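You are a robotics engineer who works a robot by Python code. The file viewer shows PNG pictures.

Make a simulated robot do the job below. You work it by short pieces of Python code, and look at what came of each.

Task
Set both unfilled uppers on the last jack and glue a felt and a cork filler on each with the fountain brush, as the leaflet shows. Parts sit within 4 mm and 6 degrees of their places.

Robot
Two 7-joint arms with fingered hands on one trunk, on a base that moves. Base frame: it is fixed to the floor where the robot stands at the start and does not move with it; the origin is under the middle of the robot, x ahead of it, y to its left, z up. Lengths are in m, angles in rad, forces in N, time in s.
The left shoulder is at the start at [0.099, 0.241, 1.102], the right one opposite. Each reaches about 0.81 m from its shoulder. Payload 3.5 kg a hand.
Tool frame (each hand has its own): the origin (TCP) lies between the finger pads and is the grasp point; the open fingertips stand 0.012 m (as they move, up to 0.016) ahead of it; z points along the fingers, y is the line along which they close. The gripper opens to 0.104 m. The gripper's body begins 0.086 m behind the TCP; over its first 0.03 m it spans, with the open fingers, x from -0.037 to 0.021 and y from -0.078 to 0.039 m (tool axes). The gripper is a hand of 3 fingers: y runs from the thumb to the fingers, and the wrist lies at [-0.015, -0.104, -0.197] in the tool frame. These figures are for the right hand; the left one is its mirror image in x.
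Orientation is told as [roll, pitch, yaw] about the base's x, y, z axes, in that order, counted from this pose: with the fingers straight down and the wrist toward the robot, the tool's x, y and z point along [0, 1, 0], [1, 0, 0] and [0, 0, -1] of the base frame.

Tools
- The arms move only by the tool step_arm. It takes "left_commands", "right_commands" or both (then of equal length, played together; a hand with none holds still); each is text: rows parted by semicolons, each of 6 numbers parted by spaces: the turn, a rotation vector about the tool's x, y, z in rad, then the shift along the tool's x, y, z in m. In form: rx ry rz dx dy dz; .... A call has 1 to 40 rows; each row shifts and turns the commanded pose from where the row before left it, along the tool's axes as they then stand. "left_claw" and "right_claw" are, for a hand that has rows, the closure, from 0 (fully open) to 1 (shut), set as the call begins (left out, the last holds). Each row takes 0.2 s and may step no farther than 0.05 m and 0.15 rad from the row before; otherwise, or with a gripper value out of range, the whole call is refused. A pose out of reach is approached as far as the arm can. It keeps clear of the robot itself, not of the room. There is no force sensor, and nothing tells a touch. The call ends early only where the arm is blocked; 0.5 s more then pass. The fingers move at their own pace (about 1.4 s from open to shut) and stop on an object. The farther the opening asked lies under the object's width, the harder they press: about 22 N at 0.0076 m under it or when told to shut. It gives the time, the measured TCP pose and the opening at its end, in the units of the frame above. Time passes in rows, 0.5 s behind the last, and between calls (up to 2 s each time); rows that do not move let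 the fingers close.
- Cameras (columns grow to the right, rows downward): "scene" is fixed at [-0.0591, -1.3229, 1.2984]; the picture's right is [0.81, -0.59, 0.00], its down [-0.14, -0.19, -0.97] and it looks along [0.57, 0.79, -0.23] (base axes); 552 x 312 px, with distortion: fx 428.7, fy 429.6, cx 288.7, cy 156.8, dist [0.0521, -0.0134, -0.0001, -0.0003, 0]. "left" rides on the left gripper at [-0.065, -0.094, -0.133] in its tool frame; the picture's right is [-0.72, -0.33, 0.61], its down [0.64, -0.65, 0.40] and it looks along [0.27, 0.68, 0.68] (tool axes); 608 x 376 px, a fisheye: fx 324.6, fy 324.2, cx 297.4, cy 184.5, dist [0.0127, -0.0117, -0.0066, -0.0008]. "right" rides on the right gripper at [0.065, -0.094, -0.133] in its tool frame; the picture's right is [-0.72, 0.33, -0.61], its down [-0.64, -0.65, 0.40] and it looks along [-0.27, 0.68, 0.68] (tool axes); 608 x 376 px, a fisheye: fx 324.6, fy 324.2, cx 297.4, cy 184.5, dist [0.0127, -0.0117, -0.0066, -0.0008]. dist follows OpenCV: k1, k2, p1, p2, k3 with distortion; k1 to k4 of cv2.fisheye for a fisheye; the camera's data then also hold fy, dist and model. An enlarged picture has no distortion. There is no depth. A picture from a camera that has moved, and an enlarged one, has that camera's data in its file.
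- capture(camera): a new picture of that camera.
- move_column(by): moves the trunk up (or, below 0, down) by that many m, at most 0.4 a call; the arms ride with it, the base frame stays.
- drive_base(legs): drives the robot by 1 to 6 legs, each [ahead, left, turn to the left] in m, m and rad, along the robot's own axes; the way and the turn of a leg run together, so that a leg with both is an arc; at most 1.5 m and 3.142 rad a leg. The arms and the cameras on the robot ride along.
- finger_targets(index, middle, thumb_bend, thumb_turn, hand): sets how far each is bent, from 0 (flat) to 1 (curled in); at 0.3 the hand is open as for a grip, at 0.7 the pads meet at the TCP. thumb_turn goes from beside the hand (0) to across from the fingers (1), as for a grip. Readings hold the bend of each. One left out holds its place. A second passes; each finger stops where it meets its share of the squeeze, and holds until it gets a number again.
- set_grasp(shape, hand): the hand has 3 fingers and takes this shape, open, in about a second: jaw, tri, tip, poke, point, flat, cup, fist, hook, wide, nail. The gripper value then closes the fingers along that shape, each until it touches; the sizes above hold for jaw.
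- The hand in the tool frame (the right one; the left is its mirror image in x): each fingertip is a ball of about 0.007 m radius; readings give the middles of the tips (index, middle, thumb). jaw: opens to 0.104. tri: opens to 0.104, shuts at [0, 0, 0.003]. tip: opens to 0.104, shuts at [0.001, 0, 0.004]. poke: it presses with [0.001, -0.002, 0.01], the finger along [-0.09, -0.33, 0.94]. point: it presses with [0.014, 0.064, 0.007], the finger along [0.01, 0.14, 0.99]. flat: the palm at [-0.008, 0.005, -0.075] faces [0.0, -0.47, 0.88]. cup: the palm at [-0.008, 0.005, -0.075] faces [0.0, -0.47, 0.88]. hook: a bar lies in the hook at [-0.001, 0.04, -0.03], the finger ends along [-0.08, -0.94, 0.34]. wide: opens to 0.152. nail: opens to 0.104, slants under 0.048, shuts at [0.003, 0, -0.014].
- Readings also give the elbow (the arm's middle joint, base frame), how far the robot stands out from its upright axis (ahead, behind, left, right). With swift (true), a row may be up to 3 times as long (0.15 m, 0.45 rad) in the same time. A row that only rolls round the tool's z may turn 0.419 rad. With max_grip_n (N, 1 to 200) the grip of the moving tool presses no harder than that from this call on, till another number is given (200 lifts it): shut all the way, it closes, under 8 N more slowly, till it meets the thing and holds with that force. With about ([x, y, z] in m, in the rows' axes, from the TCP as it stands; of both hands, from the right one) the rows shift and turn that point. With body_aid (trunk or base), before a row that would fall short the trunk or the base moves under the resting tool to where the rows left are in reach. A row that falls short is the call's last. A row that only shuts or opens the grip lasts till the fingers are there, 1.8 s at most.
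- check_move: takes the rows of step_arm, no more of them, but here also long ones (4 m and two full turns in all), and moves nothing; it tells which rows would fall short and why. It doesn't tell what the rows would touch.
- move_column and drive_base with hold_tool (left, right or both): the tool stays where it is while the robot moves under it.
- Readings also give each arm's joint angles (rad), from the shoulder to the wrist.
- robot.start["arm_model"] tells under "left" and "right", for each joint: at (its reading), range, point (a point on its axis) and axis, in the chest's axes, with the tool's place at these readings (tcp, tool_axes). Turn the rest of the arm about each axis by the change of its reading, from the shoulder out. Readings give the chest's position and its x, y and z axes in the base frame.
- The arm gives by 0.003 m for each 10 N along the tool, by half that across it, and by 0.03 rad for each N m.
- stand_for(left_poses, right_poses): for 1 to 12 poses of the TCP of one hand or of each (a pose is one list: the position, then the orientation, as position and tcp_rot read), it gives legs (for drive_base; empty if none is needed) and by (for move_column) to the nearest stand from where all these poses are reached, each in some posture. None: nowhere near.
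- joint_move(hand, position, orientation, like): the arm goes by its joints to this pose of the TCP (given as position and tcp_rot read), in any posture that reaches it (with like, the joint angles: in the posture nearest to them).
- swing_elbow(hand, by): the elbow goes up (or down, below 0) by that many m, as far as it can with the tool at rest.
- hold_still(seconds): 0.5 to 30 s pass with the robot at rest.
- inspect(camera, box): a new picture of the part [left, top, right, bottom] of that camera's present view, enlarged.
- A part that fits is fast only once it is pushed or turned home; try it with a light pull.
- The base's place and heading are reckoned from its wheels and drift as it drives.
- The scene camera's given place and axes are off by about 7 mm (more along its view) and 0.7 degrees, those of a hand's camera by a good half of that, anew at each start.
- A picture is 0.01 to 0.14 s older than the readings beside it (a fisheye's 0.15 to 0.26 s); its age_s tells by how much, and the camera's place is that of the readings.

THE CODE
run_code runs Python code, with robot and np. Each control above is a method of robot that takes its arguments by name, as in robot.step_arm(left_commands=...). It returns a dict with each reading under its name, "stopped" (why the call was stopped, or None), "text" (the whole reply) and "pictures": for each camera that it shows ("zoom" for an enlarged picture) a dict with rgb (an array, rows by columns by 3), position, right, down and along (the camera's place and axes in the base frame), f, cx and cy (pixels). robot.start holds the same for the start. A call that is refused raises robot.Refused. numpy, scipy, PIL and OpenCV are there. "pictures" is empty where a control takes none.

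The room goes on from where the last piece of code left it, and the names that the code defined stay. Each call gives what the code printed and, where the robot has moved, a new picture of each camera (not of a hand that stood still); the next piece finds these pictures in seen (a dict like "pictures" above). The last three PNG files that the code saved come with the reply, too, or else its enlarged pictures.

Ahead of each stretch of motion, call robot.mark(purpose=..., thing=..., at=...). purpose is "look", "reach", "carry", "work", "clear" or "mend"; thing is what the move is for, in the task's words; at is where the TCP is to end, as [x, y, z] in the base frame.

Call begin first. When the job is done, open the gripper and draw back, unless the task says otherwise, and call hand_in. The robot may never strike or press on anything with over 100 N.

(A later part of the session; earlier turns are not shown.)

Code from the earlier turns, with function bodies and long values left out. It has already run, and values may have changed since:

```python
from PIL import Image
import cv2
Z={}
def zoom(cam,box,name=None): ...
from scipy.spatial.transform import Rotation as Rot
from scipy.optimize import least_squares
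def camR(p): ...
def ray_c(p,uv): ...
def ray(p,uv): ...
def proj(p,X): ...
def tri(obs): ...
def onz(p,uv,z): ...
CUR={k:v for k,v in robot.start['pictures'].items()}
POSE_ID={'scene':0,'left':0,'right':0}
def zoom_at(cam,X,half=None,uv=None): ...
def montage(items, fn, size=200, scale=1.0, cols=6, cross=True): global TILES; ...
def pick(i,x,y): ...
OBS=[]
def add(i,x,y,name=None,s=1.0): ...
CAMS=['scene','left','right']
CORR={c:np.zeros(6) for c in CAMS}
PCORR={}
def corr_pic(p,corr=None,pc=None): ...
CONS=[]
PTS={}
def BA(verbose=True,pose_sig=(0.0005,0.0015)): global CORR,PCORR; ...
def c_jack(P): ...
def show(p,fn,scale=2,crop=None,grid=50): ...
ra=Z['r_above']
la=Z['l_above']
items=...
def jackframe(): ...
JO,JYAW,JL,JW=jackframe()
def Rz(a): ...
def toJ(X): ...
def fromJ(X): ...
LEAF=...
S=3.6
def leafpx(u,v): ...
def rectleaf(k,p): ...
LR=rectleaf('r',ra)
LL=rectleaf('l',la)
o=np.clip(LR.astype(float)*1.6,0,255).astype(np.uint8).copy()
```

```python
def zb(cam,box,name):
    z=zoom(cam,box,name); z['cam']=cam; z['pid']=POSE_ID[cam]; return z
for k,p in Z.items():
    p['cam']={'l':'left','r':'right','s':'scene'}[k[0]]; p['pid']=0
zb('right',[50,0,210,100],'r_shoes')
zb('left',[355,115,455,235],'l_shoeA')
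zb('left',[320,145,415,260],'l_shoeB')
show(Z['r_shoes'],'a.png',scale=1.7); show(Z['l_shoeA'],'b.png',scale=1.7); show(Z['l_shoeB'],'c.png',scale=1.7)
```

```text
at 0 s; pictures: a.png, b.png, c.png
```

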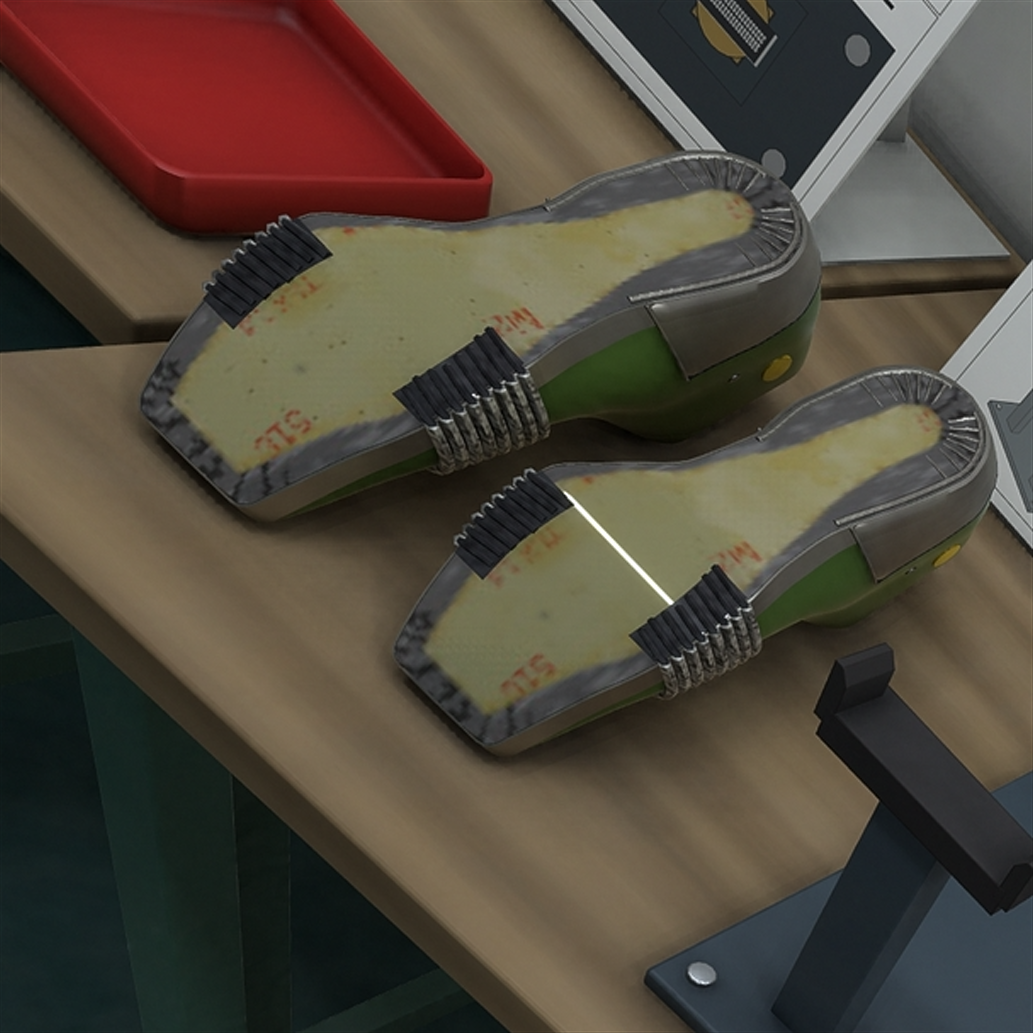

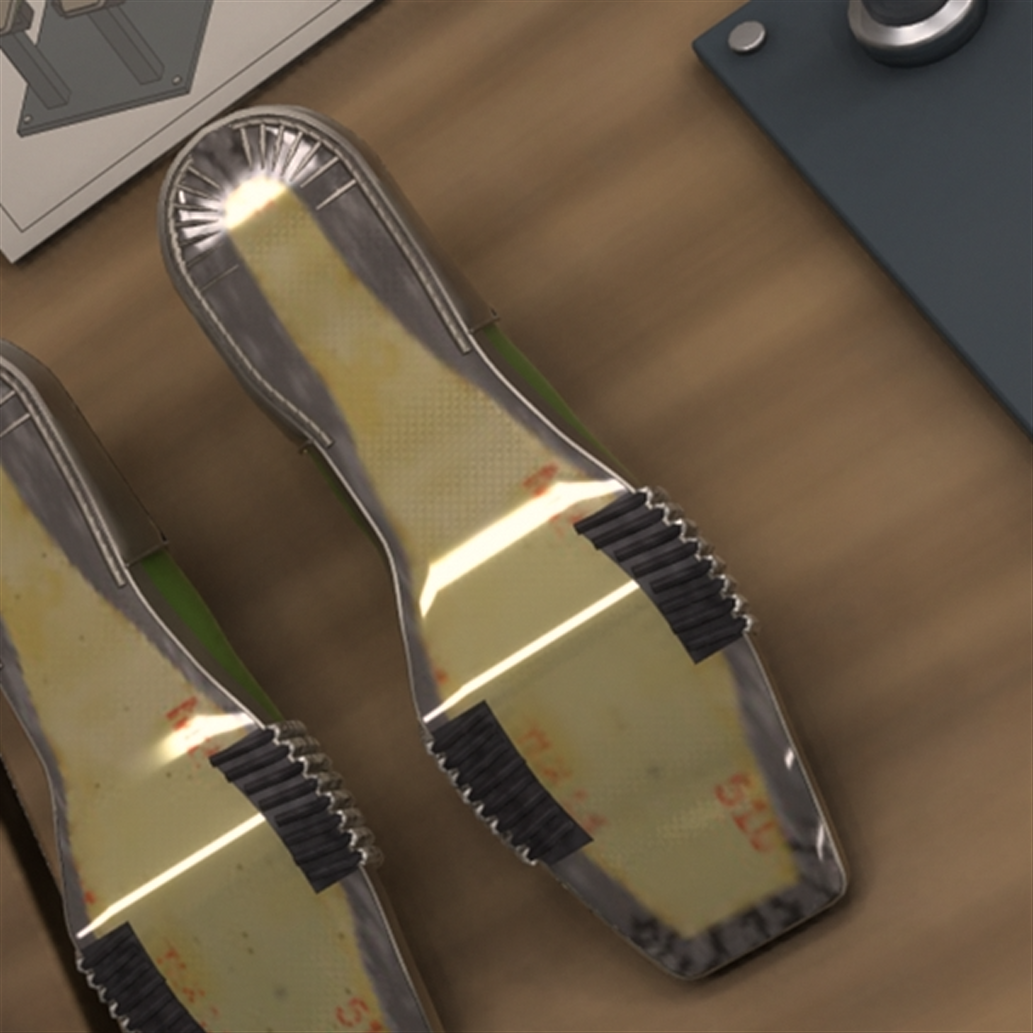

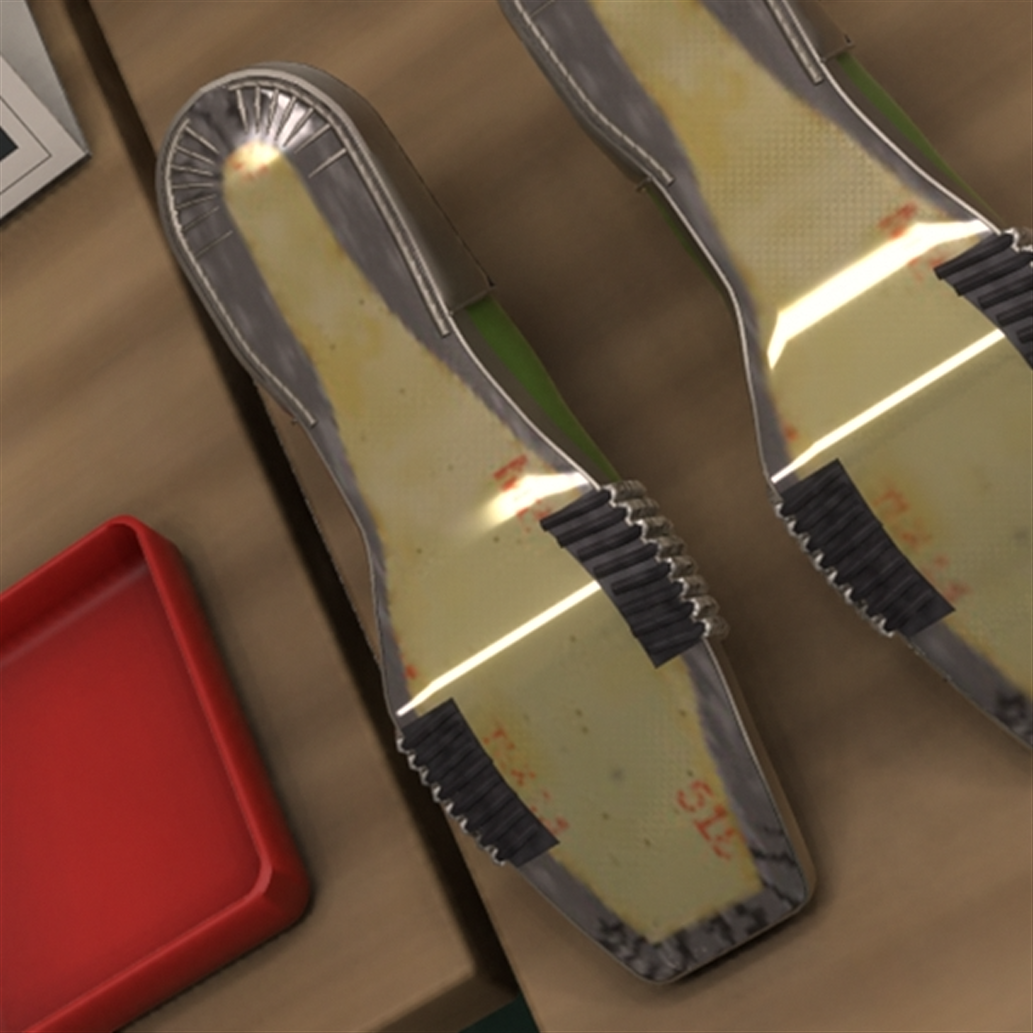

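```python
F={'A':{'sRb':((575,526),(716,565)),'sRf':((696,664),(629,636)),'sLb':((485,701),(574,503)),'sLf':((594,840),(483,579)),'wR':((467,351),(836,523)),'wL':((331,444),(759,436)),'tL':((685,937),(427,650)),'tR':((798,879),(482,713)),'spot':((655,772),(545,614)),'cc':((497,318),(877,583))},
'B':{'sRb':((540,522),(492,326)),'sRf':((657,668),(392,394)),'sLb':((452,698),(333,254)),'sLf':((560,843),(233,329)),'wR':((446,334),(629,299)),'wL':((314,424),(546,206)),'tL':((652,942),(173,402)),'tR':((761,889),(237,474)),'spot':((617,774),(298,378)),'cc':((493,285),(690,378))}}
SH={}
for s in 'AB':
    SH[s]={}
    for n,(a,b) in F[s].items():
        X,res=tri([(corr_pic(Z['l_shoe'+s]),np.array(a)/1.7),(corr_pic(Z['r_shoes']),np.array(b)/1.7)]); SH[s][n]=X
        print(s,n,X,res)
zb('right',[120,0,210,70],'r_heels')
show(Z['r_heels'],'a.png',scale=1.7)
zb('scene',[222,140,314,192],'s_shoes2'); show(Z['s_shoes2'],'b.png',scale=2.2)
```

```text
A sRb [ 0.6568 -0.1598  0.9247] [0. 0.]
A sRf [ 0.6196 -0.159   0.9049] [0. 0.]
A sLb [ 0.6393 -0.1173  0.9172] [0.0002 0.0002]
A sLf [ 0.6064 -0.1148  0.8922] [0.0001 0.0001]
A wR [ 0.7091 -0.1693  0.9356] [0. 0.]
A wL [ 0.7124 -0.13    0.938 ] [0.0003 0.0003]
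A tL [ 0.5848 -0.1155  0.8684] [0.0002 0.0002]
A tR [ 0.5781 -0.1435  0.8706] [0.0006 0.0006]
A spot [ 0.6089 -0.1359  0.8963] [0.0003 0.0003]
A cc [ 0.733  -0.1822  0.9071] [0.0004 0.0004]
B sRb [ 0.6702 -0.0565  0.9254] [0.0002 0.0002]
B sRf [ 0.6325 -0.0557  0.9055] [0.0001 0.0001]
B sLb [ 0.6529 -0.0141  0.9168] [0. 0.]
B sLf [ 0.6197 -0.0114  0.8919] [0.0001 0.0001]
B wR [ 0.7218 -0.066   0.9361] [0.0001 0.0001]
B wL [ 0.7257 -0.0269  0.9377] [0.0002 0.0002]
B tL [ 0.5977 -0.0118  0.869 ] [0.0002 0.0002]
B tR [ 0.5923 -0.0397  0.8682] [0.0005 0.0005]
B spot [ 0.6244 -0.031   0.8906] [0.0013 0.0013]
B cc [ 0.7463 -0.0792  0.9081] [0.0003 0.0003]
at 0 s; pictures: a.png, b.png
```

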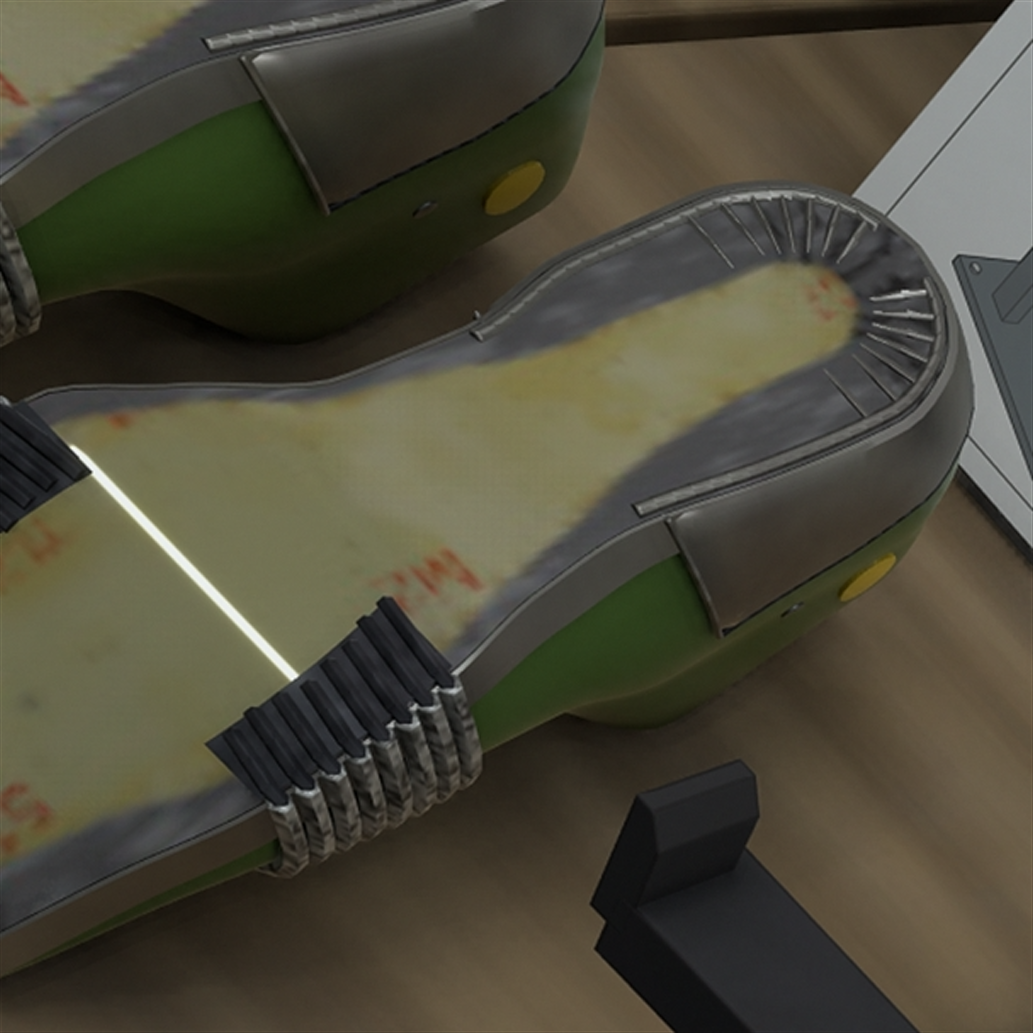

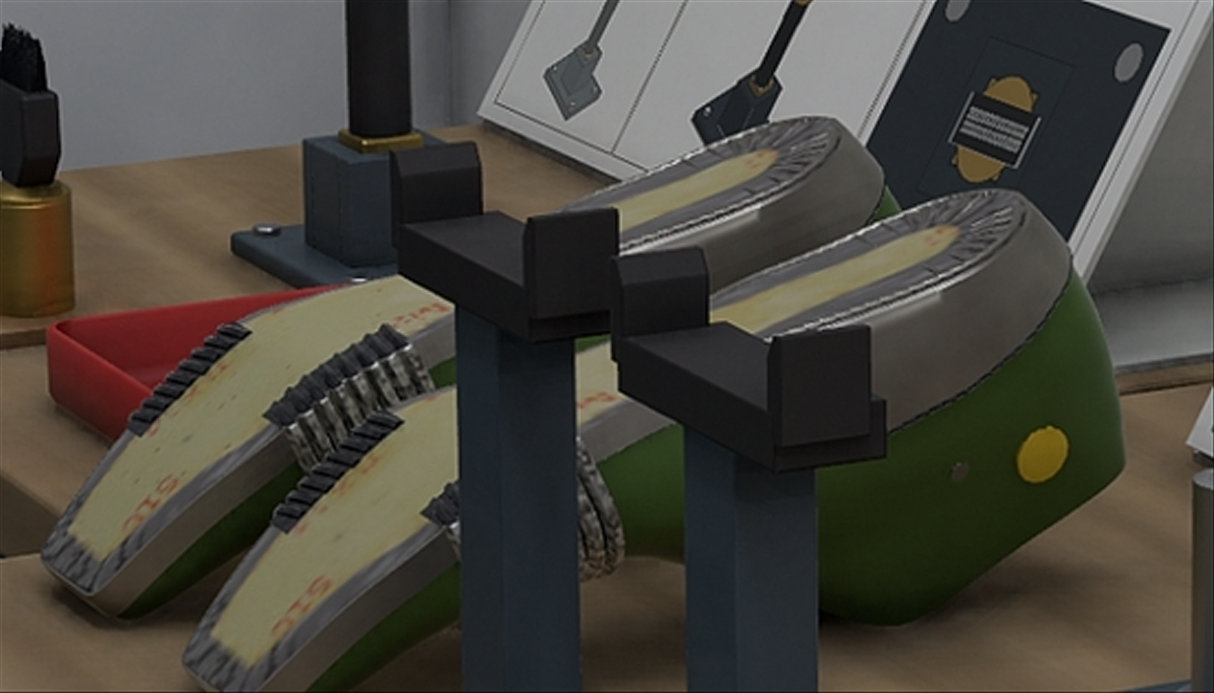

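```python
for n,(a,b) in {'pR1i':((319,207),(824,370)),'pR1o':((355,181),(866,416)),'pL1i':((238,265),(733,268)),'pL1o':((200,289),(691,218)),'pRbi':((251,165),(871,299)),'pRbo':((241,127),(927,293)),'pLbi':((222,176),(840,262)),'pLbo':((190,160),(868,219)),'wR':((467,351),(637,510)),'wL':((331,444),(477,333)),'cc':((497,318),(722,636))}.items():
    X,res=tri([(corr_pic(Z['l_shoeA']),np.array(a)/1.7),(corr_pic(Z['r_heels']),np.array(b)/1.7)]); SH['A'][n]=X; print(n,X,res)
# leaflet plane
LP=[tri([(corr_pic(ra),LEAF['r'][i]),(corr_pic(la),LEAF['l'][i])]) for i in range(4)]
for x in LP: print(x)
ex=(LP[1][0]+LP[3][0]-LP[0][0]-LP[2][0])/2; ey=(LP[2][0]+LP[3][0]-LP[0][0]-LP[1][0])/2
print(np.linalg.norm(ex)/JW,np.linalg.norm(ey)/JL,np.dot(ex,ey)/np.linalg.norm(ex)/np.linalg.norm(ey),ex/np.linalg.norm(ex))
lex=ex.copy(); lex[2]=0; lex/=np.linalg.norm(lex); ley=ey-np.dot(ey,lex)*lex; ley/=np.linalg.norm(ley); lo=np.mean([x[0] for x in LP],0)
def render_plane(p,o,ex,ey,xr,yr,s):
    xs=np.arange(xr[0],xr[1],1/s); ys=np.arange(yr[0],yr[1],1/s)
    gx,gy=np.meshgrid(xs,ys)
    X=o+gx[...,None]*ex+gy[...,None]*ey
    uv=proj(p,X.reshape(-1,3)).reshape(len(ys),len(xs),2).astype(np.float32)
    return cv2.remap(p['rgb'],uv[...,0],uv[...,1],cv2.INTER_CUBIC)
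def gain(im,g): return np.clip(im.astype(float)*g,0,255).astype(np.uint8)
OBL=render_plane(corr_pic(Z['r_final']),lo,lex,ley,(-0.135,-0.045),(-0.06,0.05),10000)
Image.fromarray(gain(OBL,1.6)).save('a.png')
```

```text
pR1i [ 0.7649 -0.167   0.9495] [0.0001 0.0001]
pR1o [ 0.764  -0.178   0.9492] [0.0001 0.0001]
pL1i [ 0.7688 -0.1422  0.9489] [0.0001 0.0001]
pL1o [ 0.7708 -0.1307  0.9492] [0. 0.]
pRbi [ 0.786  -0.1615  0.9557] [0.0004 0.0004]
pRbo [ 0.7961 -0.1664  0.9592] [0.0001 0.0001]
pLbi [ 0.7876 -0.1535  0.9568] [0.0015 0.0015]
pLbo [ 0.796  -0.1508  0.9622] [0.0004 0.0004]
wR [ 0.709  -0.1693  0.9357] [0. 0.]
wL [ 0.7132 -0.1299  0.9368] [0.0002 0.0002]
cc [ 0.7331 -0.1821  0.9069] [0.0003 0.0003]
(array([ 0.9253, -0.3982,  0.9546]), array([0.0003, 0.0003]))
(array([ 0.9147, -0.4712,  0.9547]), array([0.0002, 0.0002]))
(array([ 0.8793, -0.3916,  0.8744]), array([0.0002, 0.0002]))
(array([ 0.8689, -0.4647,  0.8745]), array([0.0001, 0.0001]))
0.3986941198497337 0.3980603057917663 -0.0003350380624239032 [-0.1418 -0.9899  0.0013]
at 0 s; pictures: a.png
```

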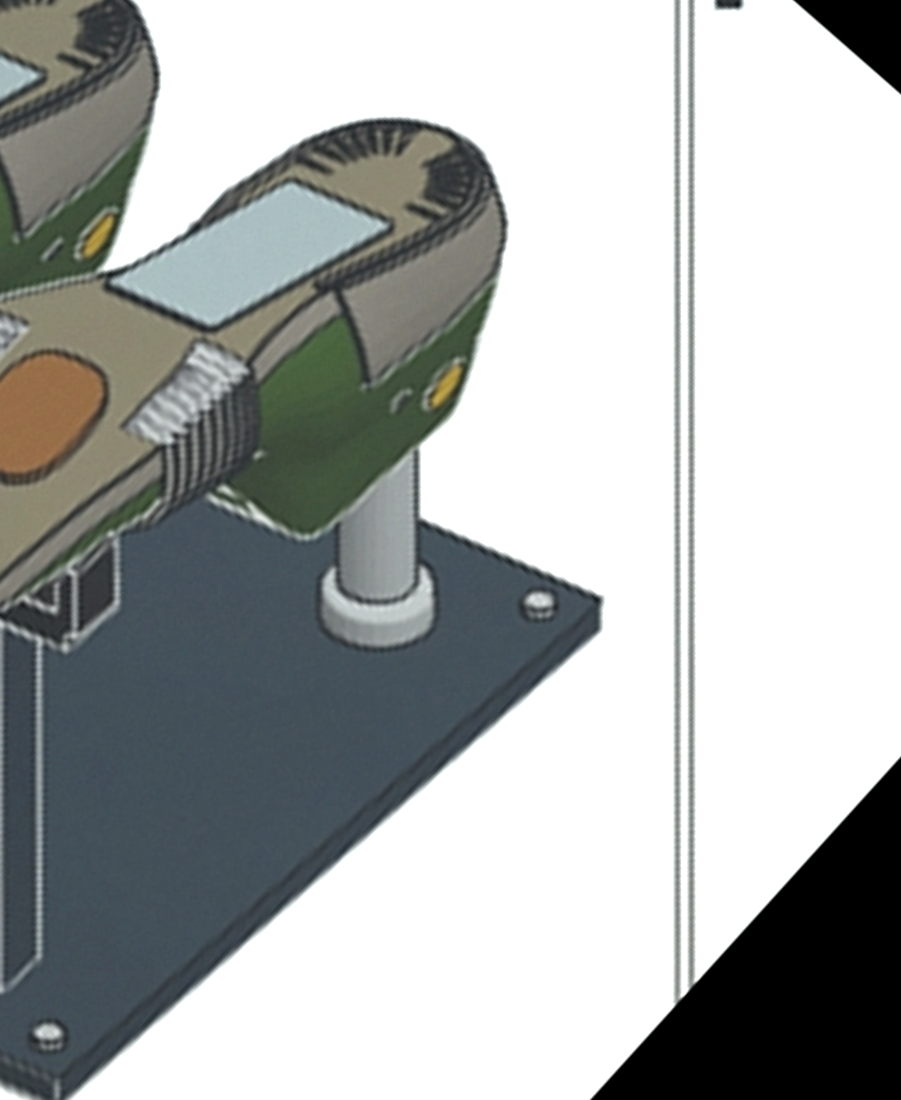

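```python
OBL=render_plane(corr_pic(Z['r_final']),lo,lex,ley,(-0.18,-0.065),(-0.075,0.06),8000)
Image.fromarray(gain(OBL,1.4)).save('a.png')
```

```text
at 0 s; pictures: a.png
```

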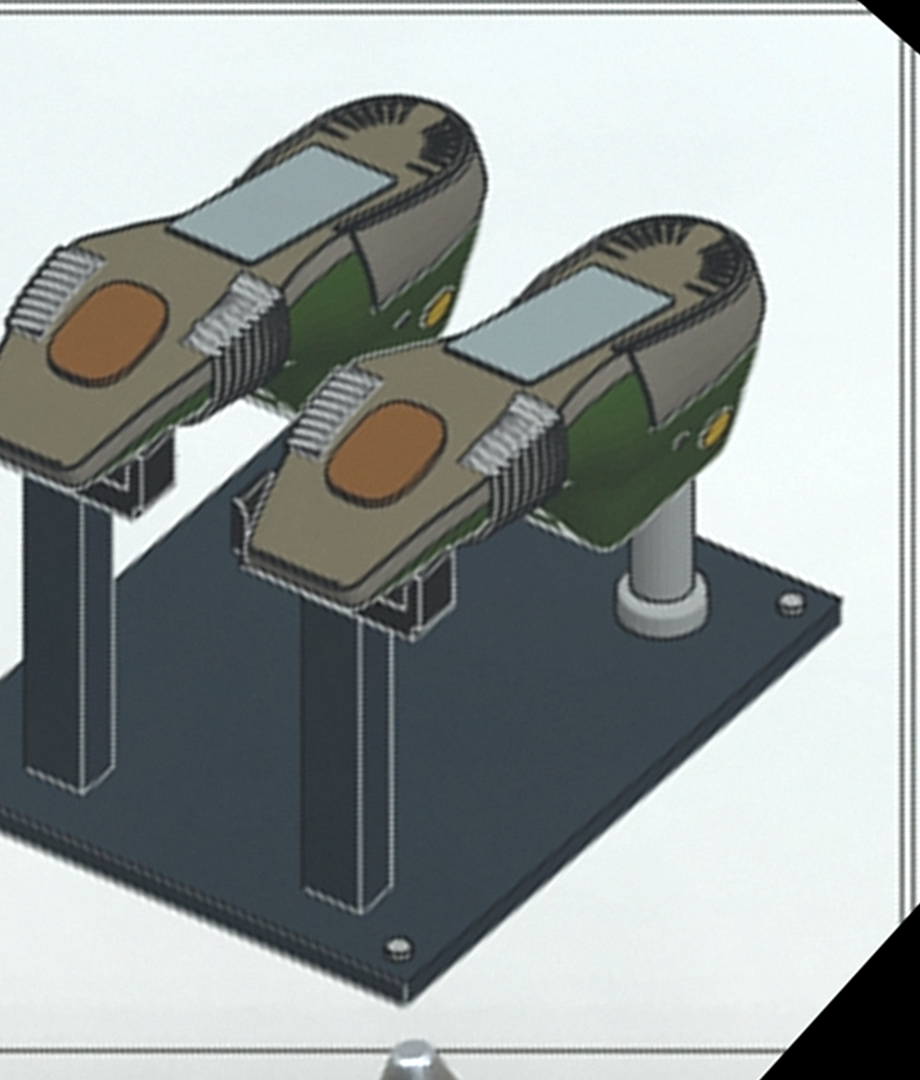

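```python
eu=np.array([393,-344])/JL; ev=np.array([-278,-119.5])/0.1152
sx=np.hypot(eu[0],ev[0]); se=np.hypot(eu[1],ev[1])/sx; ezz=-sx*np.sqrt(1-se**2); print(sx,np.degrees(np.arcsin(se)))
def obl(u,v,z): return np.array([398,946])+eu*(u+JL/2)+ev*(v+JW/2)+np.array([0,ezz*(z-JO[2])])
def top(x,y): return 0.14-y/S/1000, 0.11-x/S/1000
TOP={'fbL':(126.5,243),'fbR':(256,243),'ffL':(126.5,564),'ffR':(256,564),'cork':(192.3,775.5),'sRb':(258,586),'sRf':(273,742),'sLb':(116,672),'sLf':(121,822),'wR':(269,400),'wL':(119,400),'cc':(305,372),'pR1i':(230,197),'pL1i':(145,197),'pR1o':(270,196),'pL1o':(104,196),'toeL':(112,958),'toeR':(264,958)}
OB={'fbL':(596,265),'fbR':(674,300),'ffL':(446,348),'ffR':(530,384),'cork':(386,451),'sRb':(524,396),'sRf':(459,462),'sLb':(385,379),'sLf':(326,456),'wR':(612,347),'cc':(655,428),'pR1i':(686,285),'pL1i':(624,257),'toeL':(250,553),'toeR':(347,587)}
MODEL={}
for n in OB:
    u,v=top(*TOP[n]); v-=0.1152
    q=obl(u,v,JO[2]); z=JO[2]+(OB[n][1]-q[1])/ezz
    MODEL[n]=np.array([u-0.089,v+0.0576,z]); print(n,MODEL[n],'dx',round(OB[n][0]-q[0],1))
def kabsch(A,B):
    a,b=A.mean(0),B.mean(0); U,_,Vt=np.linalg.svd((B-b).T@(A-a)); R=U@np.diag([1,1,np.linalg.det(U@Vt)])@Vt
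    return R,b-R@a
ns=[n for n in MODEL if n in SH['A']]
R,t=kabsch(np.array([MODEL[n] for n in ns]),np.array([SH['A'][n] for n in ns]))
print(Rot.from_matrix(R).as_euler('ZYX',degrees=True))
for n in SH['A']: print(n,R.T@(SH['A'][n]-t),(R.T@(SH['A'][n]-t)-MODEL[n]) if n in MODEL else '')
# jack heights
lj2,rj2,sj2=[corr_pic(Z[k]) for k in ['l_jack','r_jack','s_jack']]
print('shoulder L',tri([(rj2,(433,142)),(sj2,(321,121))]),'R',tri([(rj2,(552,279)),(sj2,(389,153))]))
```

```text
2945.7866530253177 37.82070975965053
fbL [-0.0165  0.0173  1.0157] dx 4.9
fbR [-0.0165 -0.0187  1.0167] dx -3.9
ffL [-0.1057  0.0173  1.0367] dx 5.6
ffR [-0.1057 -0.0187  1.0372] dx 2.7
cork [-0.1644 -0.001   1.0379] dx 0.7
sRb [-0.1118 -0.0193  1.0362] dx 5.7
sRf [-0.1551 -0.0234  1.0373] dx 3.9
sLb [-0.1357  0.0202  1.0411] dx 2.3
sLf [-0.1773  0.0188  1.0351] dx 10.3
wR [-0.0601 -0.0223  1.0258] dx -0.9
cc [-0.0523 -0.0323  0.9905] dx 4.8
pR1i [-0.0037 -0.0115  1.0118] dx 3.9
pL1i [-0.0037  0.0121  1.0133] dx -1.1
toeL [-0.2151  0.0213  1.0163] dx 4.2
toeR [-0.2151 -0.0209  1.0206] dx -0.7
[ -7.3858 -26.2027   0.222 ]
sRb [-0.1126 -0.0193  1.0388] [-0.0008 -0.0001  0.0026]
sRf [-0.1545 -0.0234  1.0374] [0.0006 0.0001 0.0001]
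sLb [-0.1364  0.0205  1.042 ] [-0.0007  0.0003  0.0008]
sLf [-0.177   0.0188  1.034 ] [ 0.0003 -0.     -0.0011]
wR [-0.0602 -0.0221  1.0253] [-0.0001  0.0002 -0.0005]
wL [-0.0606  0.0175  1.0265] 
tL [-0.2067  0.0152  1.0222] 
tR [-0.2085 -0.0134  1.0256] 
spot [-0.1706 -0.0018  1.0355] 
cc [-0.0501 -0.0319  0.9882] [ 0.0023  0.0004 -0.0024]
pR1i [-0.0046 -0.0127  1.0132] [-0.0009 -0.0012  0.0015]
pR1o [-0.0043 -0.0237  1.0127] 
pL1i [-0.0043  0.0124  1.0123] [-0.0006  0.0003 -0.001 ]
pL1o [-0.0037  0.024   1.0123] 
pRbi [ 0.0162 -0.0045  1.0099] 
pRbo [ 0.0273 -0.0082  1.0083] 
pLbi [0.0172 0.0036 1.0106] 
pLbo [0.0268 0.0074 1.0119] 
shoulder L (array([ 0.7528, -0.3154,  0.9278]), array([0.0006, 0.0006])) R (array([ 0.7369, -0.4289,  0.927 ]), array([0.0002, 0.0002]))
at 0 s; pictures: none, as the robot has not moved
```

```python
zb('left',[475,5,570,50],'l_brush2'); show(Z['l_brush2'],'a.png',scale=2,crop=(0,130,608,480))
zb('scene',[370,140,552,312],'s_right'); show(Z['s_right'],'b.png',scale=2.2)
zb('right',[325,150,405,230],'r_brush'); show(Z['r_brush'],'c.png',scale=1.3)
```

```text
at 0 s; pictures: a.png, b.png, c.png
```

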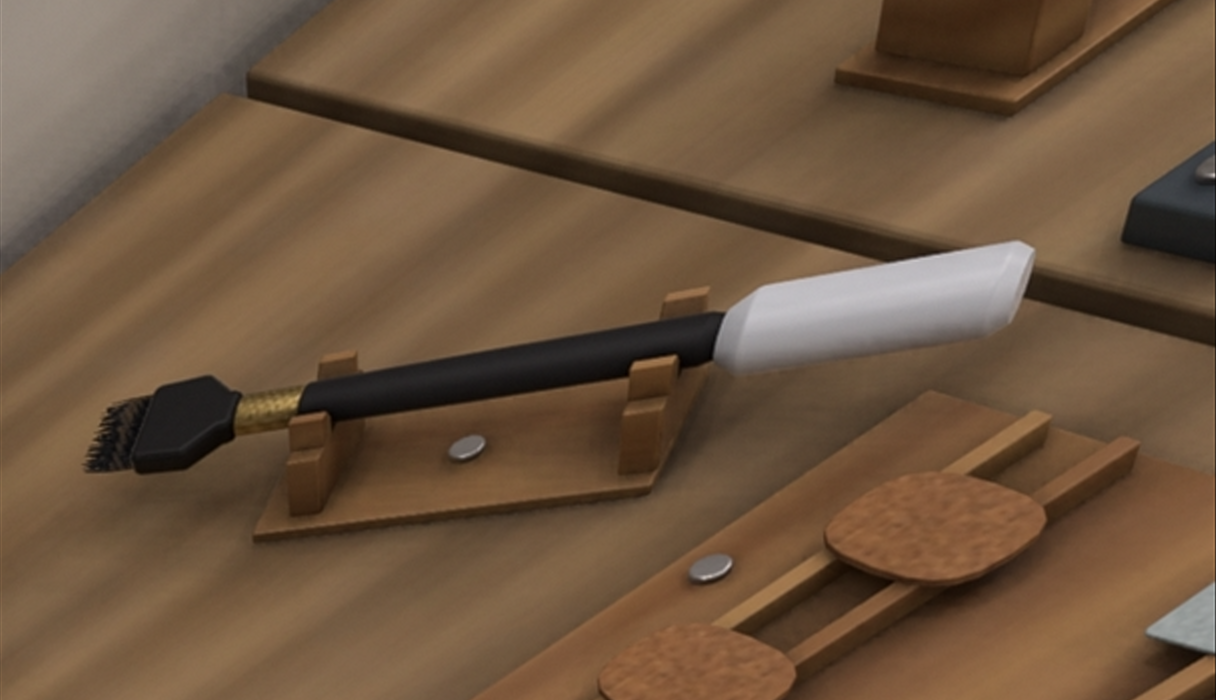

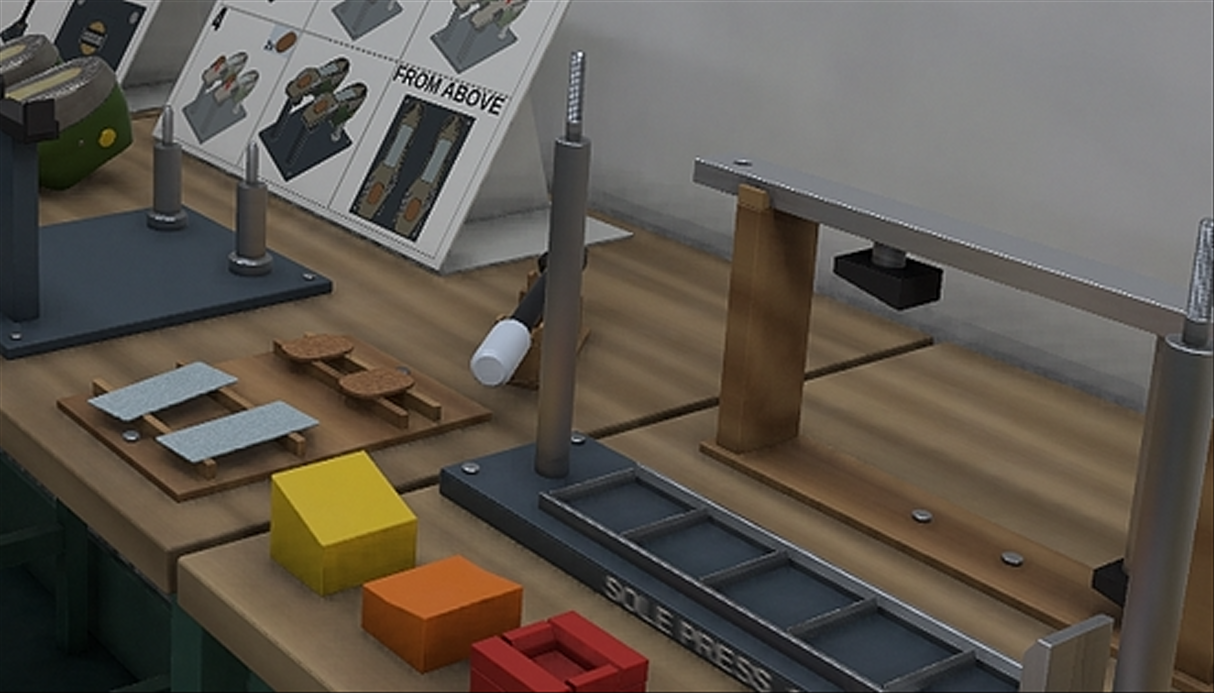

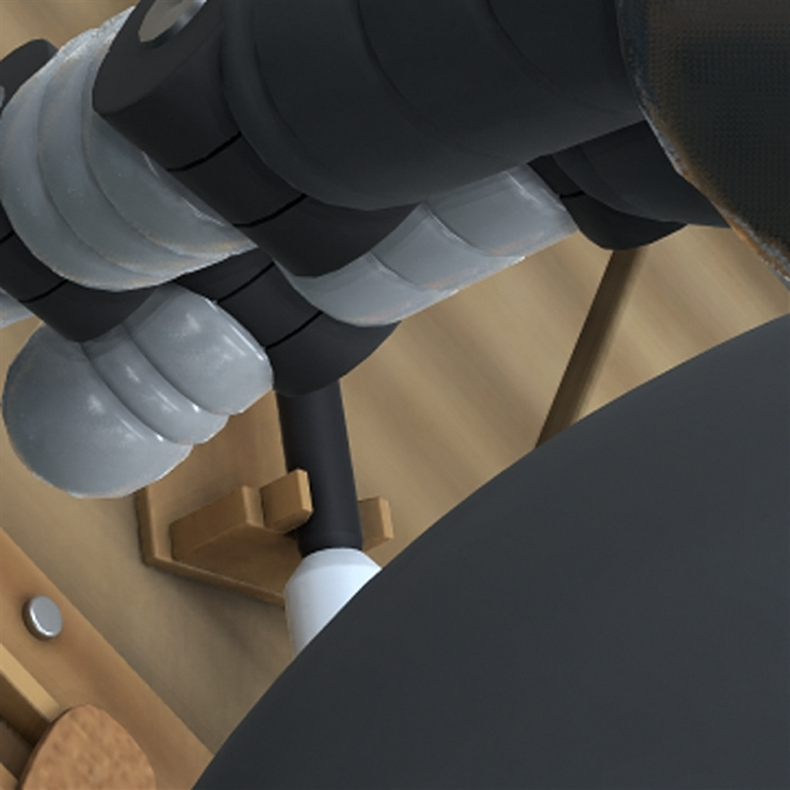

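```python
lb2=corr_pic(Z['l_brush2']); sb=corr_pic(Z['s_brush']); srt=corr_pic(Z['s_right']); rb=corr_pic(Z['r_brush']); lrk=corr_pic(Z['l_rack'])
def L2(x,y): return (x/2,y/2+130)
print('bulb end',tri([(lb2,L2(1022,285)),(sb,(226,245))]))
print('bulb start',tri([(lb2,L2(722,338)),(rb,(331/1.3,560/1.3))]))
print('fork back near top',tri([(lb2,L2(655,359)),(rb,(303/1.3,491/1.3))]))
print('fork back far top',tri([(lb2,L2(687,290)),(rb,(386/1.3,517/1.3))]))
for n,c in {'tip':(98,440),'head':(143,433),'headend':(236,413),'handle0':(303,402),'handle1':(722,338),'bulbend':(1022,285)}.items(): print(n,onz(lb2,L2(*c),0.889))
print('screw',onz(lb2,L2(467,446),0.861))
print('post top',tri([(lrk,(491,205)),(srt,(578/2.2,53/2.2))]),'foot',tri([(lrk,(404,414)),(srt,(552/2.2,470/2.2))]))
print('bar end',tri([(lrk,(293,323)),(srt,(695/2.2,158/2.2))]))
print('yellow',onz(srt,[(322/2.2,597/2.2),(272/2.2,555/2.2)],0.855))
print('bench corner',onz(srt,(170/2.2,555/2.2),0.855), onz(corr_pic(Z['l_shoes']),(213,575),0.855))
l0=dict(CUR['left']); l0['cam']='left'; l0['pid']=0; l0=corr_pic(l0)
print('front corner',onz(l0,(383,287),0.855),'leaflet bottom',onz(l0,[(347,141),(473,50)],0.855))
r0=dict(CUR['right']); r0['cam']='right'; r0['pid']=0; r0=corr_pic(r0)
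print('leaflet top R',tri([(l0,(445,0)),(r0,(408,47))]))
d=ray(r0,(409,47))[0]; n=np.cross(lex,ley); print('leaflet top R',r0['position']+d*np.dot(lo-r0['position'],n)/np.dot(d,n))
d=ray(l0,(275,52))[0]; print('leaflet top L',l0['position']+d*np.dot(lo-l0['position'],n)/np.dot(d,n))
import inspect as _i
print([m for m in dir(robot) if not m.startswith('_')])
```

```text
bulb end (array([ 0.6856, -0.6953,  0.8923]), array([0.0006, 0.0006]))
bulb start (array([ 0.7409, -0.6671,  0.8913]), array([0., 0.]))
fork back near top (array([ 0.7476, -0.652 ,  0.8955]), array([0.0007, 0.0007]))
fork back far top (array([ 0.7606, -0.676 ,  0.8957]), array([0.0005, 0.0005]))
tip [ 0.8957 -0.5892  0.889 ]
head [ 0.8822 -0.596   0.889 ]
headend [ 0.8579 -0.6114  0.889 ]
handle0 [ 0.84   -0.6207  0.889 ]
handle1 [ 0.7426 -0.6691  0.889 ]
bulbend [ 0.6885 -0.6991  0.889 ]
screw [ 0.7983 -0.6411  0.861 ]
post top (array([ 0.6466, -0.7728,  1.1   ]), array([0.0001, 0.0001])) foot (array([ 0.6468, -0.7743,  0.8723]), array([0.0005, 0.0005]))
bar end (array([ 0.7967, -0.7479,  1.0205]), array([0.0081, 0.0081]))
yellow [[ 0.4775 -0.776   0.855 ]
 [ 0.4851 -0.7319  0.855 ]]
bench corner [ 0.4434 -0.702   0.855 ] [0.6127 0.0253 0.855 ]
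front corner [0.5403 0.0316 0.855 ] leaflet bottom [[ 0.9249 -0.0874  0.855 ]
 [ 0.8657 -0.5067  0.855 ]]
leaflet top R (array([ 0.7385, -0.436 ,  1.157 ]), array([0.0353, 0.0353]))
leaflet top R [ 1.0023 -0.5218  1.117 ]
leaflet top L [ 1.0628 -0.114   1.1206]
['Refused', 'start']
at 0 s; pictures: none, as the robot has not moved
```

```python
AM=robot.start['arm_model']
R0=np.array([[0,1,0],[1,0,0],[0,0,-1.]]).T
def rpy2R(rpy): return Rot.from_euler('xyz',rpy).as_matrix()@R0
def R2rpy(R): return Rot.from_matrix(R@R0.T).as_euler('xyz')
def rod(a,t):
    K=np.array([[0,-a[2],a[1]],[a[2],0,-a[0]],[-a[1],a[0],0]]); return np.eye(3)+np.sin(t)*K+(1-np.cos(t))*K@K
ARM={}
for h in AM:
    m=AM[h]; ax=np.array(m['axis']); ax/=np.linalg.norm(ax,axis=1,keepdims=True)
    Rt=np.array(m['tool_axes']).T; U,_,Vt=np.linalg.svd(Rt)
    ARM[h]=dict(at=np.array(m['at']),rng=np.array(m['range']),pt=np.array(m['point']),ax=ax,tcp=np.array(m['tcp']),R=U@Vt)
def fk(h,q):
    m=ARM[h]; R=np.eye(3); t=np.zeros(3); P=[];A=[]
    for i in range(7):
        P.append(R@m['pt'][i]+t); A.append(R@m['ax'][i])
        Ri=rod(m['ax'][i],q[i]-m['at'][i]); t=t+R@(m['pt'][i]-Ri@m['pt'][i]); R=R@Ri
    return R@m['tcp']+t,R@m['R'],np.array(P),np.array(A)
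def ik(h,p,R,q0,iters=80,mid=0.15):
    m=ARM[h]; q=np.array(q0,float); lo_,hi=m['rng'].T; c=(lo_+hi)/2; w=(hi-lo_)/2
    for it in range(iters):
        t,Rr,P,A=fk(h,q); e=np.r_[p-t,0.3*Rot.from_matrix(R@Rr.T).as_rotvec()]
        J=np.r_[np.cross(A,t-P).T,0.3*A.T]
        Jp=J.T@np.linalg.inv(J@J.T+1e-4*np.eye(6))
        g=-((q-c)/w)**5*mid*(it<iters-10)
        dq=Jp@e+(np.eye(7)-Jp@J)@g
        dq*=min(1,0.4/max(np.abs(dq).max(),1e-9))
        q=np.clip(q+dq,lo_,hi)
    t,Rr,P,A=fk(h,q); err=np.linalg.norm(np.r_[p-t,0.3*Rot.from_matrix(R@Rr.T).as_rotvec()])
    return q,err,np.minimum(q-lo_,hi-q).min(),P
CH_P=np.array(robot.start['chest position']); CH_R=np.array(robot.start['chest axes']).T
def chest(bx,by,bh,dz=0): return Rz(bh)@(CH_P+[0,0,dz])+[bx,by,0],Rz(bh)@CH_R
def best_ik(h,p,R,st,n=6,seed=0):
    cp,cR=chest(*st); pc=cR.T@(p-cp); Rc=cR.T@R; rs=np.random.RandomState(seed); out=[]
    for k in range(n):
        m=ARM[h]; q0=m['rng'][:,0]+(0.2+0.6*rs.rand(7))*(m['rng'][:,1]-m['rng'][:,0])
        q,err,mg,P=ik(h,pc,Rc,q0,iters=50)
        if err<1e-3: out.append((mg,q,P@cR.T+cp))
    return sorted(out,key=lambda a:-a[0])
for h in ARM:
    P=ARM[h]['pt']; print(h,np.linalg.norm(P[3]-P[1]),np.linalg.norm(P[5]-P[3]),np.linalg.norm(P[6]-P[5]),ARM[h]['R'].T@(P[6]-ARM[h]['tcp']),ARM[h]['R'].T@(P[5]-ARM[h]['tcp']), ARM[h]['R'].T@ARM[h]['ax'][6])
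def Rtool(yaw,tx=0,ty=0): return Rz(yaw)@R0@rod([0,1,0],ty)@rod([1,0,0],tx)
import time
t0=time.time()
for st in [(0.15,-0.35,-0.128,0),(0.15,-0.35,-0.128,0.15)]:
  for h,p,R in [('left',[0.73,-0.045,0.91],Rtool(np.radians(-97),0,0.45)),('left',[0.68,-0.42,1.0],Rtool(np.radians(-97))),('left',[0.795,-0.641,0.89],Rtool(np.radians(-63))),('right',[0.795,-0.641,0.89],Rtool(np.radians(-63))),('right',[0.795,-0.641,0.89],Rtool(np.radians(117))),('right',[0.54,-0.64,0.875],Rtool(np.radians(85))),('right',[0.66,-0.64,0.875],Rtool(np.radians(-7)))]:
    o=best_ik(h,np.array(p),R,st); print(st,h,p,R[:,2],(round(o[0][0],2),o[0][1].round(2),o[0][2][3]) if o else None)
print(time.time()-t0)
```

```text
left 0.3029398125040682 0.2798832077849616 0.05499318139551486 [ 0.0151 -0.0713 -0.1533] [ 0.0151 -0.1044 -0.1972] [-0.     -0.6018 -0.7986]
right 0.30292933169305347 0.27993263475343494 0.05491684623137058 [-0.0151 -0.0714 -0.1534] [-0.0151 -0.1044 -0.1973] [-0.      0.6018  0.7986]
(0.15, -0.35, -0.128, 0) left [0.73, -0.045, 0.91] [ 0.4317 -0.053  -0.9004] (np.float64(0.87), array([ 1.64,  1.36, -1.42,  1.64, -1.01,  1.05,  1.54]), array([0.4039, 0.151 , 1.0928]))
(0.15, -0.35, -0.128, 0) left [0.68, -0.42, 1.0] [ 0.  0. -1.] (np.float64(0.57), array([ 1.69,  0.31, -1.08,  1.4 ,  1.7 , -1.43, -0.49]), array([ 0.5793, -0.0958,  1.0859]))
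(0.15, -0.35, -0.128, 0) left [0.795, -0.641, 0.89] [ 0.  0. -1.] None
(0.15, -0.35, -0.128, 0) right [0.795, -0.641, 0.89] [ 0.  0. -1.] (np.float64(0.5), array([ 1.95,  0.29, -1.93,  1.14, -1.93,  1.51, -1.29]), array([ 0.5007, -0.7004,  1.1389]))
(0.15, -0.35, -0.128, 0) right [0.795, -0.641, 0.89] [ 0.  0. -1.] None
(0.15, -0.35, -0.128, 0) right [0.54, -0.64, 0.875] [ 0.  0. -1.] (np.float64(0.51), array([ 0.99,  1.09, -0.67,  2.01,  1.81, -1.42, -0.86]), array([ 0.3067, -0.8739,  1.0045]))
(0.15, -0.35, -0.128, 0) right [0.66, -0.64, 0.875] [ 0.  0. -1.] (np.float64(0.42), array([ 1.73,  0.98, -1.6 ,  2.09, -2.24,  1.25, -1.92]), array([ 0.3771, -0.8582,  1.0891]))
(0.15, -0.35, -0.128, 0.15) left [0.73, -0.045, 0.91] [ 0.4317 -0.053  -0.9004] (np.float64(0.94), array([ 0.79,  1.16, -0.75,  1.49,  1.92, -0.96, -1.79]), array([0.4036, 0.1307, 1.1473]))
(0.15, -0.35, -0.128, 0.15) left [0.68, -0.42, 1.0] [ 0.  0. -1.] (np.float64(0.67), array([ 1.32,  0.3 , -1.02,  1.44,  1.42, -1.34, -0.62]), array([ 0.5538, -0.0943,  1.1299]))
(0.15, -0.35, -0.128, 0.15) left [0.795, -0.641, 0.89] [ 0.  0. -1.] None
(0.15, -0.35, -0.128, 0.15) right [0.795, -0.641, 0.89] [ 0.  0. -1.] (np.float64(0.61), array([ 1.64,  0.21, -1.94,  0.92, -2.11,  1.32, -1.22]), array([ 0.5052, -0.6745,  1.1951]))
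(0.15, -0.35, -0.128, 0.15) right [0.795, -0.641, 0.89] [ 0.  0. -1.] None
(0.15, -0.35, -0.128, 0.15) right [0.54, -0.64, 0.875] [ 0.  0. -1.] (np.float64(0.69), array([ 0.8 ,  1.03, -0.89,  1.82,  1.65, -1.13, -1.12]), array([ 0.2945, -0.8605,  1.1154]))
(0.15, -0.35, -0.128, 0.15) right [0.66, -0.64, 0.875] [ 0.  0. -1.] (np.float64(0.61), array([ 1.28,  0.89, -1.54,  1.9 ,  0.51, -1.07,  1.29]), array([ 0.3725, -0.8403,  1.1496]))
3.1029396057128906
at 0 s; pictures: none, as the robot has not moved
```

```python
def shoe_pose(s):
    ns=[n for n in SH[s] if n in SM and n not in('spot','tL','tR','pLbi')]
    return kabsch(np.array([SM[n] for n in ns]),np.array([SH[s][n] for n in ns]))
SM={n:R.T@(SH['A'][n]-t) for n in SH['A']} if False else None
ns=[n for n in MODEL if n in SH['A']]
RA,tA=kabsch(np.array([MODEL[n] for n in ns]),np.array([SH['A'][n] for n in ns]))
SM={n:RA.T@(SH['A'][n]-tA) for n in SH['A']}
RB,tB=shoe_pose('B'); print(Rot.from_matrix(RB).as_euler('ZYX',degrees=True))
G=np.array([-0.06,-0.003,0.998])
print('grasp A',RA@G+tA,'B',RB@G+tB)
d2r=np.radians; YJ=JYAW
def pinpos(s): return fromJ([0.089,0.0576*s,0])
def onjack(s,m): return pinpos(s)+Rz(JYAW)@np.array(m)
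KEY={'pickA':(RA@G+tA,RA@Rtool(d2r(90))),'pickB':(RB@G+tB,RB@Rtool(d2r(90))),
 'upB':(RB@G+tB+[0,0,0.13],Rtool(YJ+d2r(90))),
 'jackL':(onjack(1,G),Rtool(YJ+d2r(90))),'jackR':(onjack(-1,G),Rtool(YJ+d2r(90))),'jackLup':(onjack(1,G)+[0,0,0.08],Rtool(YJ+d2r(90))),
 'brush':(np.array([0.795,-0.641,0.895]),Rtool(d2r(-63))),'brushup':(np.array([0.795,-0.641,1.0]),Rtool(d2r(-63))),
 'brLheel':(onjack(1,[-0.016+0.05,0,1.015+0.098]),Rtool(YJ+d2r(90),0,d2r(-62))),'brRtoe':(onjack(-1,[-0.187+0.05,0,1.03+0.098]),Rtool(YJ+d2r(90),0,d2r(-62))),
 'felt1':(np.array([0.543,-0.572,0.878]),Rtool(d2r(94))),'felt2':(np.array([0.54,-0.645,0.878]),Rtool(d2r(88))),
 'feltL':(onjack(1,[-0.061,0,1.035]),Rtool(YJ+d2r(90),0,d2r(13))),'feltR':(onjack(-1,[-0.061,0,1.035]),Rtool(YJ+d2r(90),0,d2r(13))),
 'cork1':(np.array([0.664,-0.578,0.878]),Rtool(YJ)),'cork2':(np.array([0.654,-0.64,0.878]),Rtool(YJ)),
 'corkL':(onjack(1,[-0.164,0,1.045]),Rtool(YJ,d2r(-8))),'corkR':(onjack(-1,[-0.164,0,1.045]),Rtool(YJ,d2r(-8)))}
print(KEY['brLheel'][1],KEY['feltL'][1][:,2],KEY['corkL'][1][:,2])
def evalstand(st,show=False):
    cp,cR=chest(*st); out={}
    for n,(p,R) in KEY.items():
        q,err,mg,P=ik('right',cR.T@(p-cp),cR.T@R,[1.2,0.9,-1.0,1.6,1.5,-1.2,0.0],iters=50)
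        out[n]=(mg if err<1e-3 else -err*10)
        if show: print(n,round(mg,2),round(err,4),q.round(2),(cR@P[3]+cp).round(2))
    return out
res=[]
for bx in [0.12,0.17,0.22]:
  for by in [-0.18,-0.24,-0.30]:
    for bh in [-0.128,0.1]:
      for dz in [0,0.12]:
        o=evalstand((bx,by,bh,dz)); k=min(o,key=o.get); res.append((round(o[k],2),bx,by,bh,dz,k))
for r in sorted(res,reverse=True)[:20]: print(r)
```

```text
[ -7.4052 -26.6076  -0.2434]
grasp A [ 0.7236 -0.1518  0.9114] B [ 0.7367 -0.0488  0.9122]
[[-0.4656  0.1276  0.8757]
 [ 0.0599  0.9918 -0.1127]
 [-0.8829  0.     -0.4695]] [-0.2231  0.0287 -0.9744] [ 0.138  -0.0178 -0.9903]
(np.float64(0.0), 0.12, -0.18, 0.1, 0, 'corkR')
(np.float64(-0.27), 0.12, -0.24, 0.1, 0, 'upB')
(np.float64(-0.6), 0.17, -0.18, 0.1, 0, 'brRtoe')
(np.float64(-0.63), 0.12, -0.18, -0.128, 0.12, 'upB')
(np.float64(-0.63), 0.12, -0.18, -0.128, 0, 'upB')
(np.float64(-0.65), 0.22, -0.18, -0.128, 0, 'brRtoe')
(np.float64(-0.79), 0.22, -0.24, -0.128, 0, 'brRtoe')
(np.float64(-0.79), 0.12, -0.18, 0.1, 0.12, 'brRtoe')
(np.float64(-0.79), 0.12, -0.3, 0.1, 0, 'upB')
(np.float64(-0.8), 0.17, -0.18, -0.128, 0, 'upB')
(np.float64(-0.83), 0.17, -0.18, -0.128, 0.12, 'brRtoe')
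(np.float64(-0.83), 0.17, -0.24, 0.1, 0, 'brRtoe')
(np.float64(-1.02), 0.12, -0.3, 0.1, 0.12, 'brRtoe')
(np.float64(-1.11), 0.22, -0.18, 0.1, 0, 'brRtoe')
(np.float64(-1.12), 0.17, -0.3, 0.1, 0, 'upB')
(np.float64(-1.15), 0.12, -0.24, 0.1, 0.12, 'brRtoe')
(np.float64(-1.22), 0.22, -0.3, 0.1, 0, 'brRtoe')
(np.float64(-1.37), 0.22, -0.24, 0.1, 0, 'brRtoe')
(np.float64(-1.84), 0.12, -0.24, -0.128, 0.12, 'pickB')
(np.float64(-1.9), 0.12, -0.24, -0.128, 0, 'upB')
at 0 s; pictures: none, as the robot has not moved
```

```python
def evalstand(st,show=False,keys=None):
    cp,cR=chest(*st); out={}
    for n,(p,R) in KEY.items():
        if keys and n not in keys: continue
        best=None
        for q0 in ([1.2,0.9,-1.0,1.6,1.5,-1.2,0.0],[0.8,0.5,-0.3,1.6,1.5,-0.6,-1.0],[0.3,0.8,0.0,2.0,2.3,-0.8,-1.5]):
            q,err,mg,P=ik('right',cR.T@(p-cp),cR.T@R,q0,iters=50)
            v=(mg if err<1e-3 else -err*10)-(0.5 if q[5]>0 else 0)
            if best is None or v>best[0]: best=(v,q,err,P)
            if v>0.4: break
        v,q,err,P=best; out[n]=v
        if show: print(n,round(v,2),round(err,4),q.round(2),(cR@P[3]+cp).round(2))
    return out
evalstand((0.17,-0.2,0.0,0.08),True)
```

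```text
pickA 0.71 0.0 [ 1.34  0.31 -1.3   1.7   0.84 -1.02 -0.24] [ 0.54 -0.51  1.06]
pickB 0.37 0.0 [ 1.43 -0.03 -1.39  1.33  0.83 -0.96 -0.19] [ 0.55 -0.4   1.08]
upB 0.23 0.0 [ 1.76 -0.17 -1.23  0.84  1.61 -1.23 -0.49] [ 0.56 -0.36  1.18]
jackL 0.7 0.0 [ 1.48  0.69 -1.09  1.7   1.67 -1.31 -0.51] [ 0.51 -0.61  1.12]
jackR 0.63 0.0 [ 1.4   0.97 -0.99  1.73  1.83 -1.38 -0.75] [ 0.45 -0.68  1.12]
jackLup 0.6 0.0 [ 1.68  0.67 -1.09  1.65  1.8  -1.4  -0.46] [ 0.52 -0.61  1.17]
brush 0.46 0.0 [ 1.37  0.86 -1.19  1.36  0.65 -1.55  1.56] [ 0.47 -0.65  1.1 ]
brushup 0.33 0.0 [ 1.69  0.9  -1.36  1.41  0.84 -1.68  1.52] [ 0.48 -0.66  1.17]
brLheel 0.43 0.0 [ 1.51  0.81 -1.1   2.09  0.77 -0.95 -0.48] [ 0.49 -0.64  1.13]
brRtoe -1.29 0.1295 [ 0.29  1.36  0.32  2.51  1.11 -0.96 -0.49] [ 0.3  -0.74  1.13]
felt1 0.65 0.0 [ 0.74  1.51 -0.83  1.86  2.1  -1.18 -1.52] [ 0.31 -0.74  1.16]
felt2 0.61 0.0 [ 0.76  1.6  -0.91  1.67  2.25 -1.2  -1.71] [ 0.29 -0.74  1.18]
feltL 0.54 0.0 [ 1.59  0.59 -1.1   1.46  1.89 -1.47 -0.51] [ 0.53 -0.59  1.14]
feltR 0.44 0.0 [ 1.56  0.86 -1.08  1.5   2.01 -1.56 -0.7 ] [ 0.48 -0.65  1.15]
cork1 0.41 0.0 [ 0.92  1.39 -0.99  2.1   0.75 -1.    1.03] [ 0.33 -0.73  1.13]
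cork2 0.51 0.0 [ 0.84  1.53 -0.97  2.01  0.87 -0.79  0.9 ] [ 0.3  -0.74  1.16]
corkL 0.04 0.0 [ 2.24  0.48 -1.76  2.48  1.16 -1.68  2.12] [ 0.52 -0.55  1.3 ]
corkR -0.83 0.0825 [ 1.79  1.05 -1.31  2.51  1.02 -1.81  1.66] [ 0.44 -0.69  1.19]
at 0 s; pictures: none, as the robot has not moved
```

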